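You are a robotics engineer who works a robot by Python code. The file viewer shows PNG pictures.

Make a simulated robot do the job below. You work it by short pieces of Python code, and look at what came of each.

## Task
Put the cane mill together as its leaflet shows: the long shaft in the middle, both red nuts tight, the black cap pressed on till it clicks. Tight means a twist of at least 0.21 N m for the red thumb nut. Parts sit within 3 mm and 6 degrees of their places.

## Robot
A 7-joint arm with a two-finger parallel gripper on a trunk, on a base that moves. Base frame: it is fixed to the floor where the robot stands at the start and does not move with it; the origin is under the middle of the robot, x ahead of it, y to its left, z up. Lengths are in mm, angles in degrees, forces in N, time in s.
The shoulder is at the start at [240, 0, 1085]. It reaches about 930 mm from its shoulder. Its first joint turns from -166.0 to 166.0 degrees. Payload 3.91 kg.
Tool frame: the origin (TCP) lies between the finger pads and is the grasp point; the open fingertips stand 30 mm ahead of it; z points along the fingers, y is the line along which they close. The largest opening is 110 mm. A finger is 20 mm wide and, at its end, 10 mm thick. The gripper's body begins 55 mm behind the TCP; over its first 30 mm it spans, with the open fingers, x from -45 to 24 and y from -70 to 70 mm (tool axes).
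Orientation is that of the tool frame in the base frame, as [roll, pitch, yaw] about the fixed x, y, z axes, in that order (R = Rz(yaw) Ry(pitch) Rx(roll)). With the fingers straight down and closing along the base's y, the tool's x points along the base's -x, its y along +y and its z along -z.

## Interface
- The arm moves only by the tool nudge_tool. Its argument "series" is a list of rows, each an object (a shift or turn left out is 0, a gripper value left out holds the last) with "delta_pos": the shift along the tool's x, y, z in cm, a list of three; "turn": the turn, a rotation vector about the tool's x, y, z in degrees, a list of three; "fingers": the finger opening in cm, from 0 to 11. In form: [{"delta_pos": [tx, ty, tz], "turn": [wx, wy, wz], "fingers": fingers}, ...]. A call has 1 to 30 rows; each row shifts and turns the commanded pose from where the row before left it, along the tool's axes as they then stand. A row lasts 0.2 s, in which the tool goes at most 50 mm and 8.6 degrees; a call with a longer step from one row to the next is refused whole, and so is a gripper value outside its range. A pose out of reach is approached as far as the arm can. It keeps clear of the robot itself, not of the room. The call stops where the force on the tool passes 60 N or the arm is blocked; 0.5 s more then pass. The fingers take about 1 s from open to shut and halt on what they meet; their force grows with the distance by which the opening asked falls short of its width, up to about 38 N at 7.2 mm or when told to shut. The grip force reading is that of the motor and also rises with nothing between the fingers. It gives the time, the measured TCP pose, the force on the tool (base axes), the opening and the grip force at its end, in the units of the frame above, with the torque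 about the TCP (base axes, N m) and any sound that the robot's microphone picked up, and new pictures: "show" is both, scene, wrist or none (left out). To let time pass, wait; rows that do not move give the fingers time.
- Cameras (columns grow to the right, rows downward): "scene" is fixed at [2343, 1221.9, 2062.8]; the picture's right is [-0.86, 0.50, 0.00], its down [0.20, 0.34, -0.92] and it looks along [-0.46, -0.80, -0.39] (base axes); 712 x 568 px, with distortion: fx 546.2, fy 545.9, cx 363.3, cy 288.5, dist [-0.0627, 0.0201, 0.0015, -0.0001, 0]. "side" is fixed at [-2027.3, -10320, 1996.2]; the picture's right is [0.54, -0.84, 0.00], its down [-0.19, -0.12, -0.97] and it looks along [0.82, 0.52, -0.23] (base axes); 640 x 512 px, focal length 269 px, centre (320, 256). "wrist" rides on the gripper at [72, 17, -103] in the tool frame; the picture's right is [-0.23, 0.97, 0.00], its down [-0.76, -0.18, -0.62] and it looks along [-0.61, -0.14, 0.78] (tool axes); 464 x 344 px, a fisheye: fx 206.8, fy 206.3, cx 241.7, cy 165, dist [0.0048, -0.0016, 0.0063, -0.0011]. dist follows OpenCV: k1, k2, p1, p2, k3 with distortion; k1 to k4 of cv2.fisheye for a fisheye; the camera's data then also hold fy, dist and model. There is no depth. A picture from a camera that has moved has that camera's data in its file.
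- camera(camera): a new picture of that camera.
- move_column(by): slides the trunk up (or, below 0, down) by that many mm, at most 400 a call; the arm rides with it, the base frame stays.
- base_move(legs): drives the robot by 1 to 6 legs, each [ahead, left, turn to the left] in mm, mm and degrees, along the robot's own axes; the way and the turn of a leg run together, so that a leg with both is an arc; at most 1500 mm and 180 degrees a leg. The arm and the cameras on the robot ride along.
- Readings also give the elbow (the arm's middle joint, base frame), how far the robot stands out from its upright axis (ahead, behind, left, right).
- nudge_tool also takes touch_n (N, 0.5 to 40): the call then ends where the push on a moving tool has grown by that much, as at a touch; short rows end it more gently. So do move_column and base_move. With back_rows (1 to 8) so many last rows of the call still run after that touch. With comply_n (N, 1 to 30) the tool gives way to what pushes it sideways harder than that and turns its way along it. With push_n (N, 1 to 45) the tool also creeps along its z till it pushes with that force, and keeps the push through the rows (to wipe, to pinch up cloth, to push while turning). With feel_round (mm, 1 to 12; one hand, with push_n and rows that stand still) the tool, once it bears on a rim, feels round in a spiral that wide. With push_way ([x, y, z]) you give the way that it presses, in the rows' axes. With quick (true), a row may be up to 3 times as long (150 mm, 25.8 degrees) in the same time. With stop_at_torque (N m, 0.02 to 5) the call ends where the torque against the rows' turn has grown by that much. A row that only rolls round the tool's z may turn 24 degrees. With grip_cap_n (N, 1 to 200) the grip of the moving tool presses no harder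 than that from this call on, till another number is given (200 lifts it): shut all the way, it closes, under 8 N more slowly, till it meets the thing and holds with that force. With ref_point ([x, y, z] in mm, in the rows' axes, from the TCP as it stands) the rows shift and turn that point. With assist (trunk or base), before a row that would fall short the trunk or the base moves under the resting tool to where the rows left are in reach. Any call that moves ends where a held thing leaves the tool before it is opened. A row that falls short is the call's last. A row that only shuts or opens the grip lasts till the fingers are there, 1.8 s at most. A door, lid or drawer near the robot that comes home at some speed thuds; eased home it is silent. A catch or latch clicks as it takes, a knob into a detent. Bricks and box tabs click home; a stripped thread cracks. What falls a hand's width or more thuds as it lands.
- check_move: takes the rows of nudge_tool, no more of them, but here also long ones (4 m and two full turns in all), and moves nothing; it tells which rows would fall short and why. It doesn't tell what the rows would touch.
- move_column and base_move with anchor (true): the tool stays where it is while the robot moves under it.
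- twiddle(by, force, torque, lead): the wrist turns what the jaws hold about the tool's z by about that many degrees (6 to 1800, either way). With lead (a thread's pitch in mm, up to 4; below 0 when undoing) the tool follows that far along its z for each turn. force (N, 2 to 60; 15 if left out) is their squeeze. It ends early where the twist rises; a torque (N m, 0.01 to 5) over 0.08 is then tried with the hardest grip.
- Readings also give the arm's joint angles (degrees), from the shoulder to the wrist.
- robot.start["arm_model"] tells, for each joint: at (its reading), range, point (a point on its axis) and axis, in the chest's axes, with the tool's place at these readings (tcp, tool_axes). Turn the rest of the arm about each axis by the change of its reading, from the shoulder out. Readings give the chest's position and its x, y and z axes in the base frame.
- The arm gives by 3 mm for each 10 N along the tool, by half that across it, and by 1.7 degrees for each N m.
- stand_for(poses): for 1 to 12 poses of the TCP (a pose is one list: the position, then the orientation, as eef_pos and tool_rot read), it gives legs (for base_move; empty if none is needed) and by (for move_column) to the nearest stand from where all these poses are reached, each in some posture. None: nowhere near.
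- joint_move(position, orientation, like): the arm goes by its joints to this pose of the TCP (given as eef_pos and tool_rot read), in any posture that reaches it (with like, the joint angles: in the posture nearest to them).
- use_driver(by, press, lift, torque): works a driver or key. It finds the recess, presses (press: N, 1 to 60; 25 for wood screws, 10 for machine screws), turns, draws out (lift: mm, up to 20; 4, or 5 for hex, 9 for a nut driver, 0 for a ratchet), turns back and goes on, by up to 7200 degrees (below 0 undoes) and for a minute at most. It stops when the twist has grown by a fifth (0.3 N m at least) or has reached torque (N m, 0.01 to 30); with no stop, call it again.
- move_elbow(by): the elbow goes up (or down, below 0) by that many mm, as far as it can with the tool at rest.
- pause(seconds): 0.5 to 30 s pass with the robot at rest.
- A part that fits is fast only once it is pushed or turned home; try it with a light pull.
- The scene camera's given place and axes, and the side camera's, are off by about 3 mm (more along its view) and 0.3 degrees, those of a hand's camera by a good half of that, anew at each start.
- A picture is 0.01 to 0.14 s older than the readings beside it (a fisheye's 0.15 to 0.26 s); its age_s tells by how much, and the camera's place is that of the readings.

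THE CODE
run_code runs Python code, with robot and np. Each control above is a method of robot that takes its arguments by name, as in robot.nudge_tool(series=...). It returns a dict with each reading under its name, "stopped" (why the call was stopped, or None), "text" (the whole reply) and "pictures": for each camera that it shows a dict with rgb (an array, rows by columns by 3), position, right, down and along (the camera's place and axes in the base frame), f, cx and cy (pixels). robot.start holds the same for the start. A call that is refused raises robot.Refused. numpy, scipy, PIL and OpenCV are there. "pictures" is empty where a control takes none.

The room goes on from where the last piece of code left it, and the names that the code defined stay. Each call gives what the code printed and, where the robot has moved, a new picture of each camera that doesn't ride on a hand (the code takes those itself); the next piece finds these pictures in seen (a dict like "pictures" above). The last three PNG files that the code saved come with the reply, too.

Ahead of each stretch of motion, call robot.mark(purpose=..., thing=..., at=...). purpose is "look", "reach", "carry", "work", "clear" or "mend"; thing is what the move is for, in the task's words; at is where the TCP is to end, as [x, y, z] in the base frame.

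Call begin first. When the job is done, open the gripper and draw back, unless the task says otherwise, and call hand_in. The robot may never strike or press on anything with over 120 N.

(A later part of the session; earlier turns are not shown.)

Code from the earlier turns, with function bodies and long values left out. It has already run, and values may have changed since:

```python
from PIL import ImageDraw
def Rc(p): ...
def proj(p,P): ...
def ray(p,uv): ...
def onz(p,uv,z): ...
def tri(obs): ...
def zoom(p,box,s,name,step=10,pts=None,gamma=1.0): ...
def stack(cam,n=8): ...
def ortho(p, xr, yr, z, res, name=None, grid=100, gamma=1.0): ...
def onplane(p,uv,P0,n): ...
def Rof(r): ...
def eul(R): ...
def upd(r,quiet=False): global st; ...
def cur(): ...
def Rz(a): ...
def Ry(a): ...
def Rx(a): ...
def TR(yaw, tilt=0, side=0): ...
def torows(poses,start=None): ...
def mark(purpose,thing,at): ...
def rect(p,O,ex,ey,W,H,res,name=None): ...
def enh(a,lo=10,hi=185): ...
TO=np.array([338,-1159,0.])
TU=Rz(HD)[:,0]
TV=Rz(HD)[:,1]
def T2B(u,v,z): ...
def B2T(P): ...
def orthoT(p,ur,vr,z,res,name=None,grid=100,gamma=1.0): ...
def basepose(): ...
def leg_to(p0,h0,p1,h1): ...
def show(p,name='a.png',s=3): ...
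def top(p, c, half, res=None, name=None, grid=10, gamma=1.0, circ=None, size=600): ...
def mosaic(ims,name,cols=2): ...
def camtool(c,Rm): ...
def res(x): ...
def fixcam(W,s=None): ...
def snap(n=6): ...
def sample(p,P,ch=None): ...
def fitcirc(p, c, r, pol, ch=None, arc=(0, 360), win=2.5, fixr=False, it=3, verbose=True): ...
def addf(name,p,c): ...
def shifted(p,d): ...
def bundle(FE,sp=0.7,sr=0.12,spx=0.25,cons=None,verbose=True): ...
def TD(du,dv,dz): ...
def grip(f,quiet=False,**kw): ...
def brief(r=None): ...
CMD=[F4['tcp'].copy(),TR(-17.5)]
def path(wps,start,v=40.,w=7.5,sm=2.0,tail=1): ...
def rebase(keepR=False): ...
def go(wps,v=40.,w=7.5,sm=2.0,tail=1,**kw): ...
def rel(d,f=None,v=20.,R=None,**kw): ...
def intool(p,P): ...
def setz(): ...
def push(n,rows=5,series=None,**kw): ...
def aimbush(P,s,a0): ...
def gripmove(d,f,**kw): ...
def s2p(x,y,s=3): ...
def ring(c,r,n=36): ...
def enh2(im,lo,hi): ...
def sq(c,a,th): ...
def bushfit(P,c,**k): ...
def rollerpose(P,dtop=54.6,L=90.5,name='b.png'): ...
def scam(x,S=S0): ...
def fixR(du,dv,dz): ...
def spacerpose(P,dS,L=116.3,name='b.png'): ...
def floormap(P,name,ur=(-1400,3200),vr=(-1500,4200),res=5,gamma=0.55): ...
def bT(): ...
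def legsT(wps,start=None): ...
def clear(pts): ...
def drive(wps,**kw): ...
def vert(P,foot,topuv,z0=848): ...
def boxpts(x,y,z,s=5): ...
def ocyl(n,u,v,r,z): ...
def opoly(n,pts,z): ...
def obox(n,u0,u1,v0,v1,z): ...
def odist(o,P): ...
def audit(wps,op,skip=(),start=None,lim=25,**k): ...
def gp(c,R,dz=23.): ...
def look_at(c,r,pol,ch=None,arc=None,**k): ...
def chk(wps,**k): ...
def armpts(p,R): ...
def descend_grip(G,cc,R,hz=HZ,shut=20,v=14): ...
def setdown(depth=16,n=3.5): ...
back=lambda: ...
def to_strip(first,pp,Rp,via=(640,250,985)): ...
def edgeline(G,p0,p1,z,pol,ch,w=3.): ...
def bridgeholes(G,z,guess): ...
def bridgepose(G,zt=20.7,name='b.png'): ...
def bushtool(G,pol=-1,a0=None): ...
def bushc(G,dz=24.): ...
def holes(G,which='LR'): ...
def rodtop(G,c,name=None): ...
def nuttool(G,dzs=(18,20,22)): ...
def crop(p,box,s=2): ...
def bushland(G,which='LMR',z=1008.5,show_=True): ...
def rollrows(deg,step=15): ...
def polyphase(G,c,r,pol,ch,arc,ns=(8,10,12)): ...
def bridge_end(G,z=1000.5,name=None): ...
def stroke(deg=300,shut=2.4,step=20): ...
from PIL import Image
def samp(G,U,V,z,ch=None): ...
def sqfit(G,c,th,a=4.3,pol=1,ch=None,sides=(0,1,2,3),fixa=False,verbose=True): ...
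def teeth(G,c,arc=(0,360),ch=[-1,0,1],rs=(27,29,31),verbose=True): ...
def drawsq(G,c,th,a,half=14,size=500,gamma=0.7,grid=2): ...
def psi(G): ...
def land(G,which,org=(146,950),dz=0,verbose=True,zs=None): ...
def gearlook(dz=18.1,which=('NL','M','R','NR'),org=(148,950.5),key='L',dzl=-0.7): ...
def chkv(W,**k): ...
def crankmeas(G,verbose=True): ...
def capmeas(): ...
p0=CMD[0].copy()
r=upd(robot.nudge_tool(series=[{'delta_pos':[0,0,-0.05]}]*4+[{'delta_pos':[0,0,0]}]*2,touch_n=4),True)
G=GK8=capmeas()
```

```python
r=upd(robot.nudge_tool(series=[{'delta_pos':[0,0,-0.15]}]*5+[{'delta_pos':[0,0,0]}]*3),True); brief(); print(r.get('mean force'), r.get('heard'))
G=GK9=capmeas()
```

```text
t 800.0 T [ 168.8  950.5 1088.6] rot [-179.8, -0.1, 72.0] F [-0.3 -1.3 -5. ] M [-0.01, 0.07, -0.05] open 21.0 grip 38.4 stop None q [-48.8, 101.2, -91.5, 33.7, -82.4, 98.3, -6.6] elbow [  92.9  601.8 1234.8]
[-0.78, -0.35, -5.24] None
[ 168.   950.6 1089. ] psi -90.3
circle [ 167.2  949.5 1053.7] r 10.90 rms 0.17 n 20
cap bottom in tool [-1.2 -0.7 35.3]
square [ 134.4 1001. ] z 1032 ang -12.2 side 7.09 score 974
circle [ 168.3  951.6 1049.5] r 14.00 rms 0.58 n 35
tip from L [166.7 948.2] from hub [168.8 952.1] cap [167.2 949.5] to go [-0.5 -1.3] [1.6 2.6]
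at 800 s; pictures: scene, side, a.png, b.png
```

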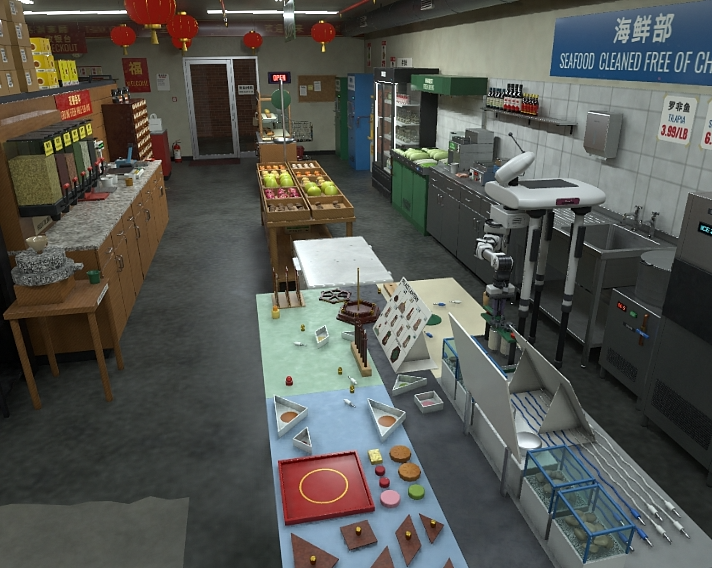

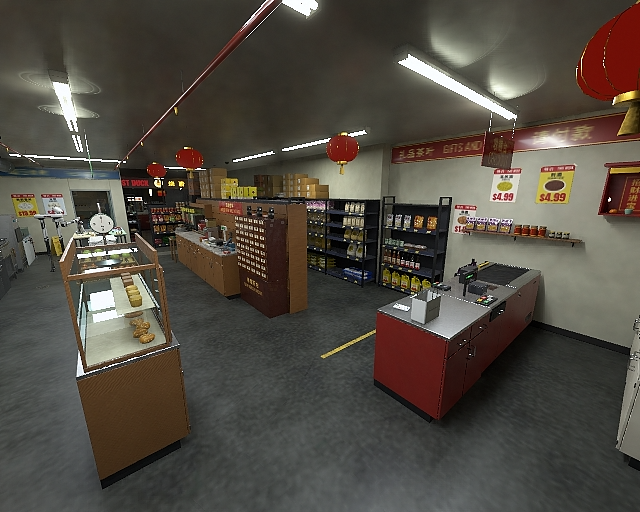

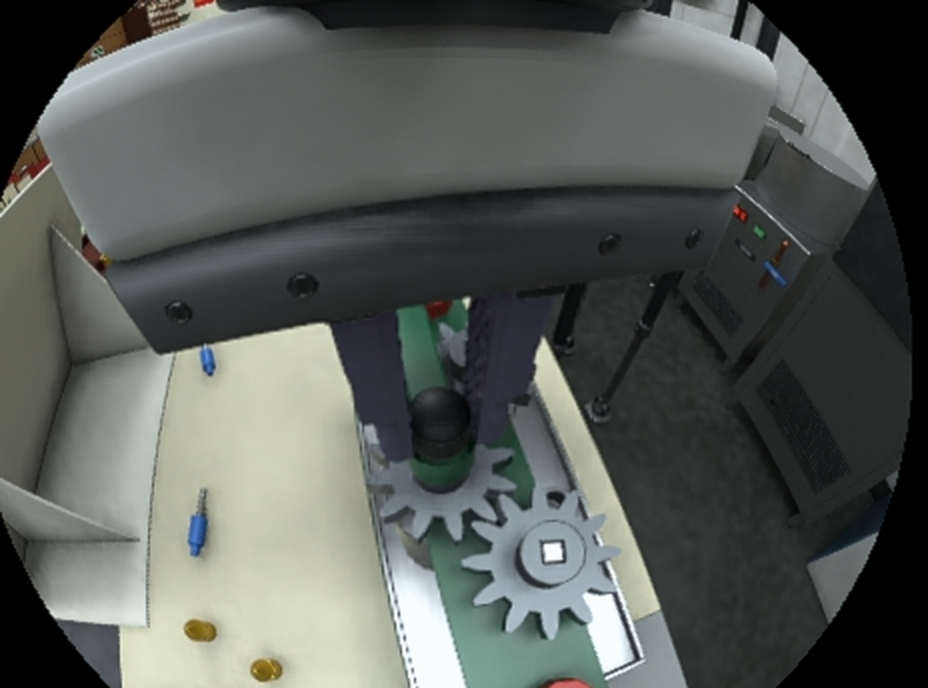

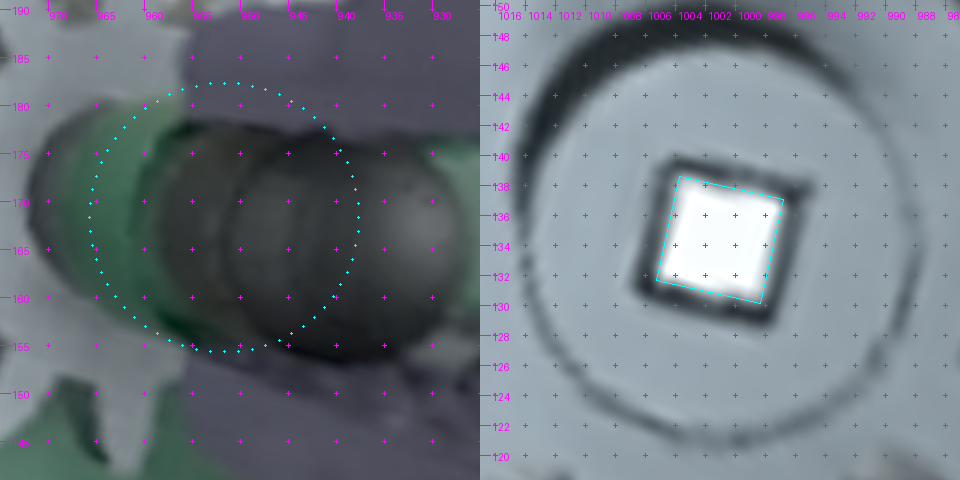

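```python
mark('clear','black cap',T2B(10,880,1130))
upd(robot.nudge_tool(series=[{'delta_pos':[0,0,0.27]},{'fingers':4.0}]),True); brief()
G=snap(); CMD[0]=np.array(G['tcp']); CMD[1]=np.array(G['R']); p0=CMD[0].copy()
W=[(p0+[0,0,28],None,None,15),(T2B(90,935,1128),None,60,30),(T2B(10,885,1125),None,None,30)]
chk(W); audit(W,40,lim=35)
r=go(W,tail=3)
G=snap(10); GF1=G; show(G,'a.png',2)
Image.fromarray(np.clip(G['rgb'][::-1,::-1],0,255).astype(np.uint8)).crop((20,130,240,344)).resize((1100,1070),Image.BICUBIC).save('c.png')
```

```text
t 801.1 T [ 166.9  950.4 1087.7] rot [-179.9, -0.1, 72.0] F [0.4 0.  0.3] M [0.01, 0.0, 0.01] open 39.8 grip 0.0 stop None q [-48.5, 101.1, -91.5, 34.2, -82.3, 98.3, -6.3] elbow [  94.3  600.8 1237. ]
in reach
rows 11 max stretch 711 {('shaftM', 'hand'): (13, 0), ('gearM hub', 'hand'): (27, 0), ('crank arm', 'hand'): (14, 0)}
  >> mean force: [-0.32, 0.12, 0.02]
t 803.7 T [   9.8  886.3 1125.1] rot [-179.8, -0.1, 72.0] F [ 0.3 -0.6 -0.9] M [-0.01, 0.01, 0.0] open 59.8 grip 0.0 stop None q [-37.9, 106.1, -85.3, 76.2, -75.2, 98.0, 26.3] elbow [ 134.2  552.5 1269.6]
   err [-0.2  1.3  0.1] [-0.1  0.1  0. ]
at 804 s; pictures: scene, side, a.png, c.png
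```

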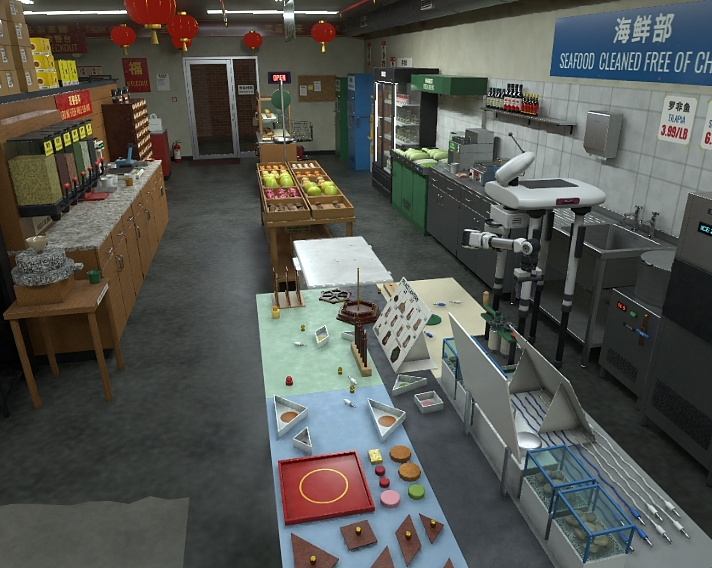

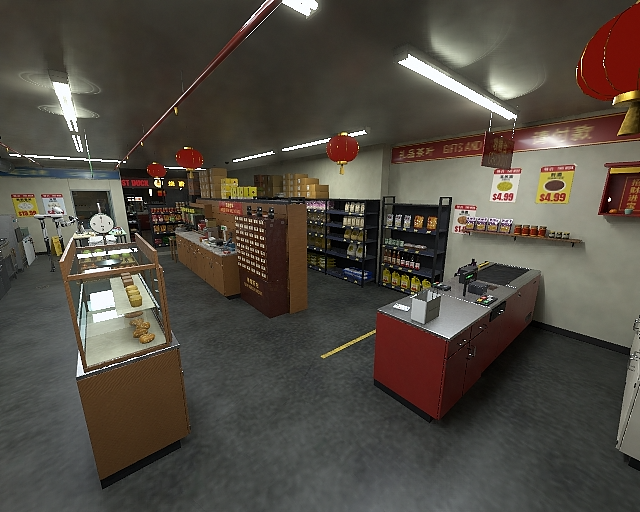

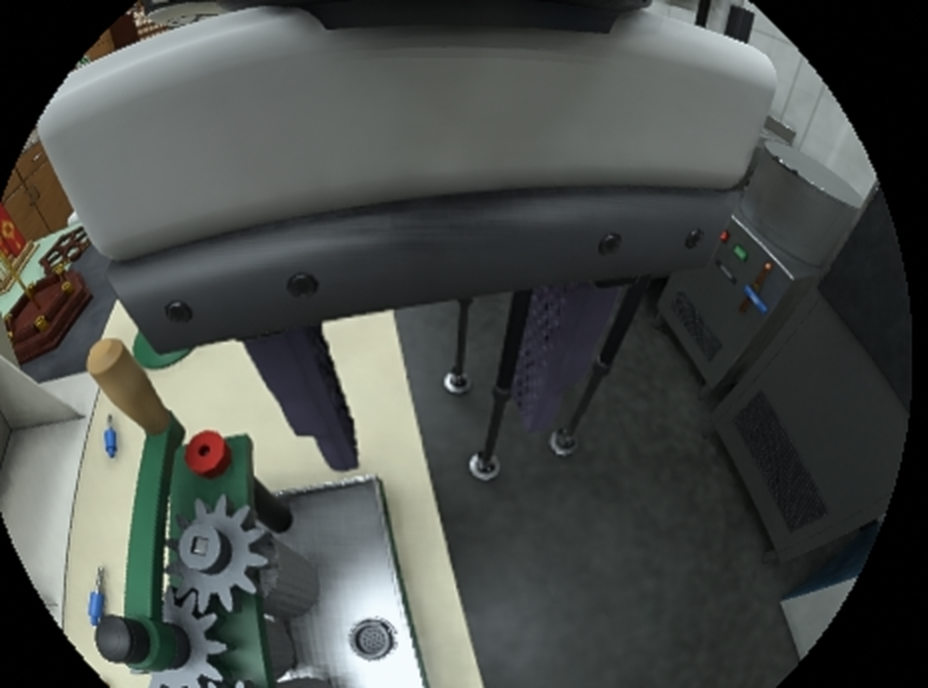

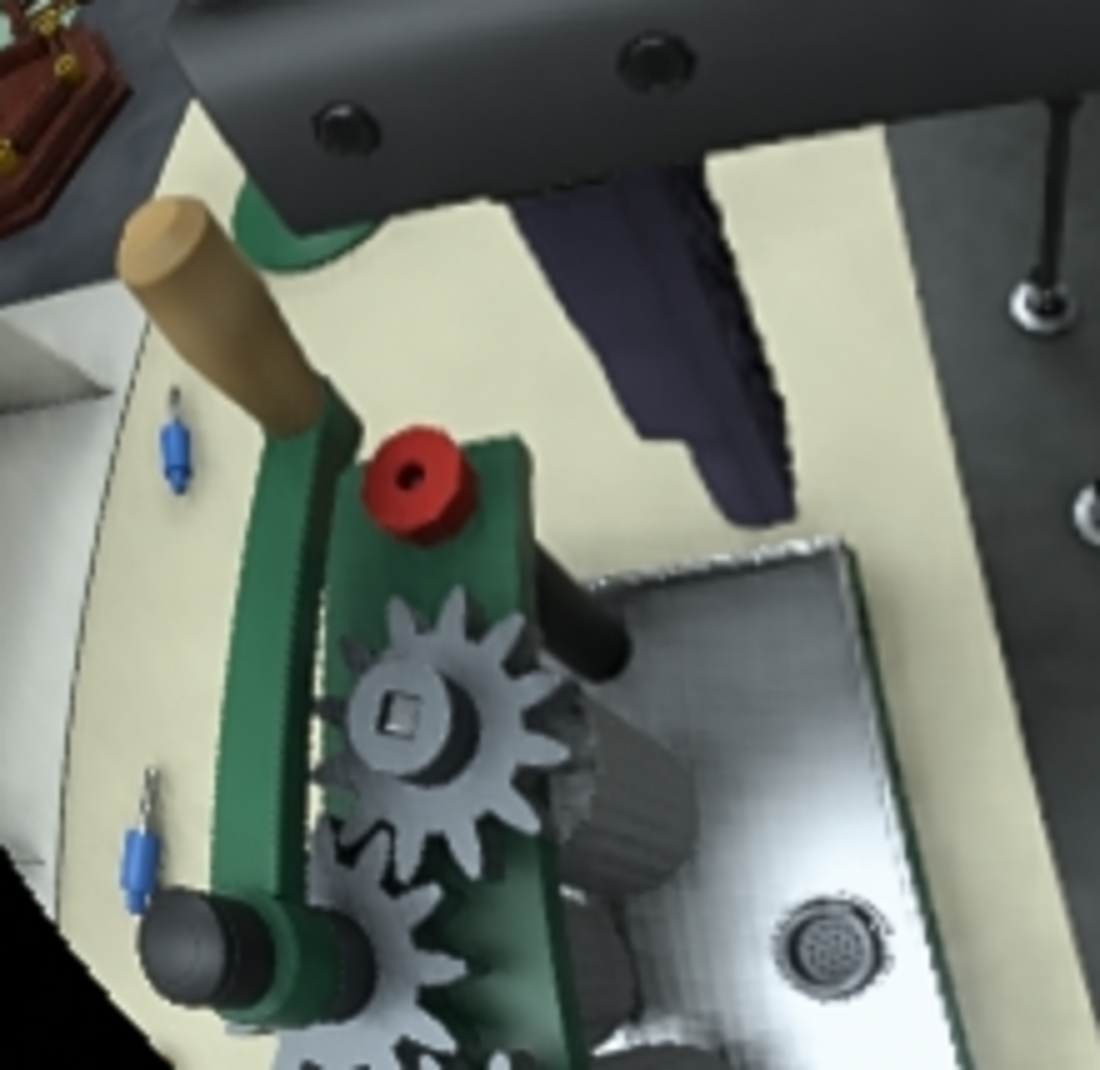

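```python
def vplane(G,u,vr,zr,res=0.25,grid=10):
    V,Z=np.meshgrid(np.arange(vr[1],vr[0],-res),np.arange(zr[1],zr[0],-res))
    P=TO+u*TU+V[...,None]*TV+Z[...,None]*np.array([0,0,1.])
    im=np.stack([sample(G,P,c) for c in ([1,0,0],[0,1,0],[0,0,1])],-1); im=255*(np.clip(im,0,255)/255)**0.7
    im=Image.fromarray(im.astype(np.uint8)); d=ImageDraw.Draw(im)
    for v in range(int(np.ceil(vr[0]/grid))*grid,vr[1],grid):
        d.text(((vr[1]-v)/res+2,2),str(v),fill=(255,0,255))
        for z in range(int(np.ceil(zr[0]/grid))*grid,zr[1],grid):
            x=(vr[1]-v)/res;y=(zr[1]-z)/res; d.line([x-2,y,x+2,y],fill=(255,0,255)); d.line([x,y-2,x,y+2],fill=(255,0,255))
    for z in range(int(np.ceil(zr[0]/grid))*grid,zr[1],grid): d.text((2,(zr[1]-z)/res),str(z),fill=(255,0,255))
    return im
vplane(GF1,157.8,(800,985),(1005,1125),res=0.18).save('b.png')
s0=robot.start['pictures']['scene']['rgb']; s1=robot.camera(camera='scene')['pictures']['scene']['rgb']
mosaic([Image.fromarray(np.asarray(x,np.uint8)).crop((245,255,545,455)).resize((1050,700),Image.BICUBIC) for x in (s0,s1)],'c.png',cols=1)
top(GF1,(150,900,1049),85,name='a.png',gamma=0.8)
```

```text
at 804 s; pictures: b.png, c.png, a.png
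```

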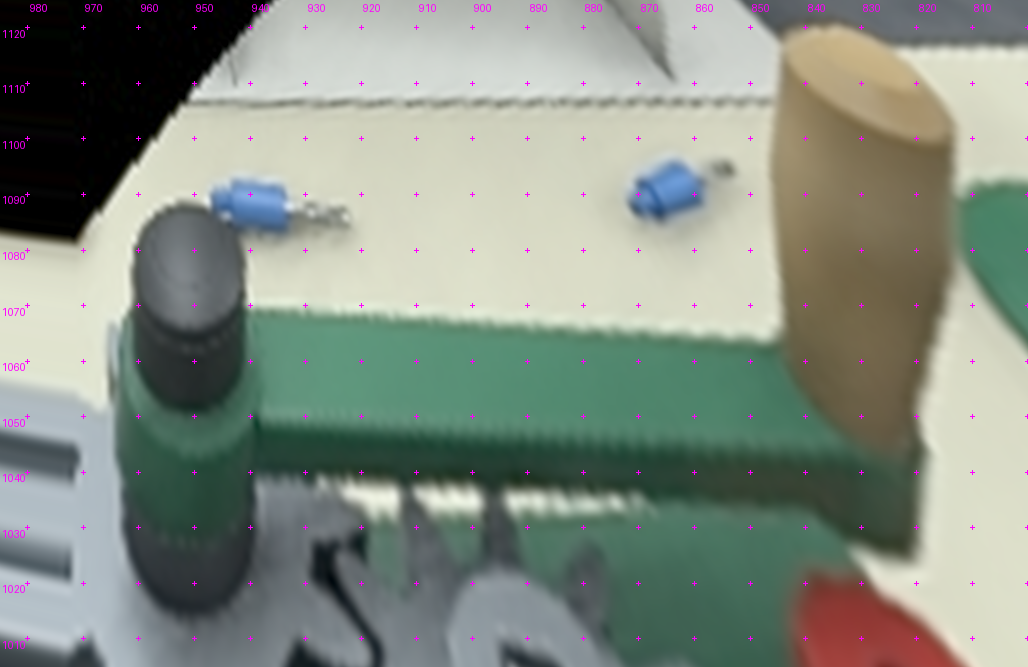

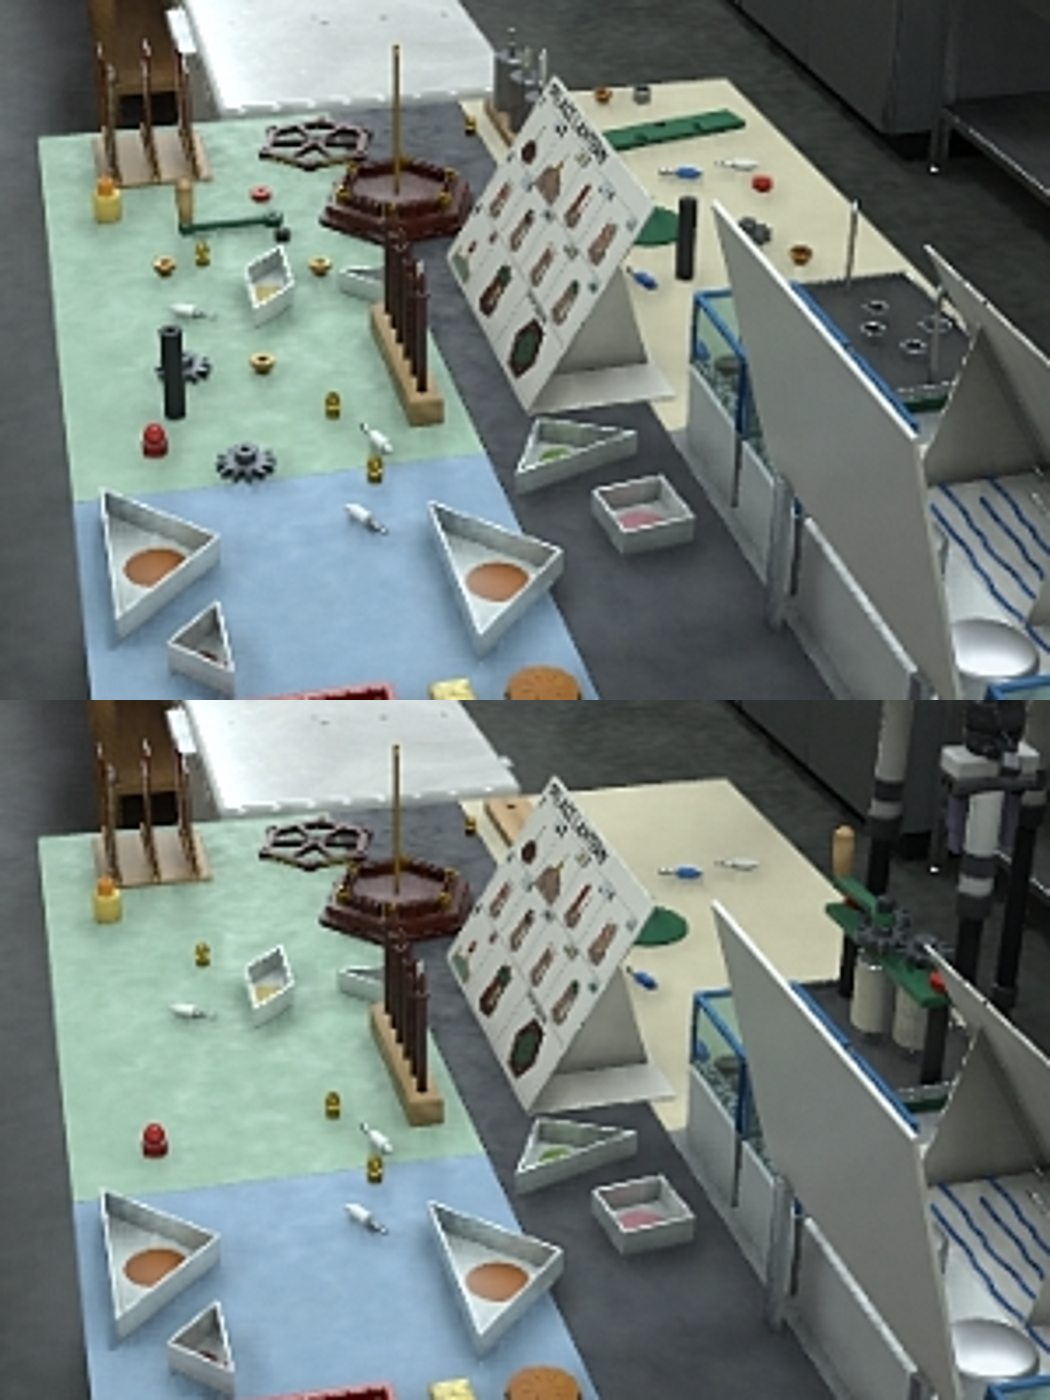

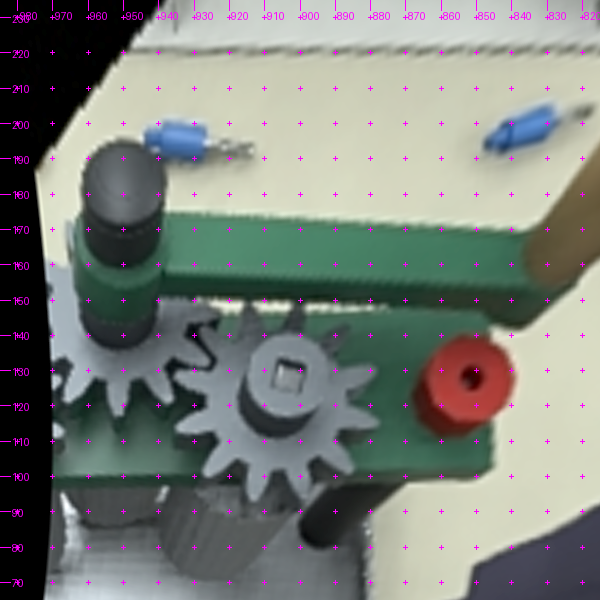

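Request:
hand_in()

```text
Handed in.
```

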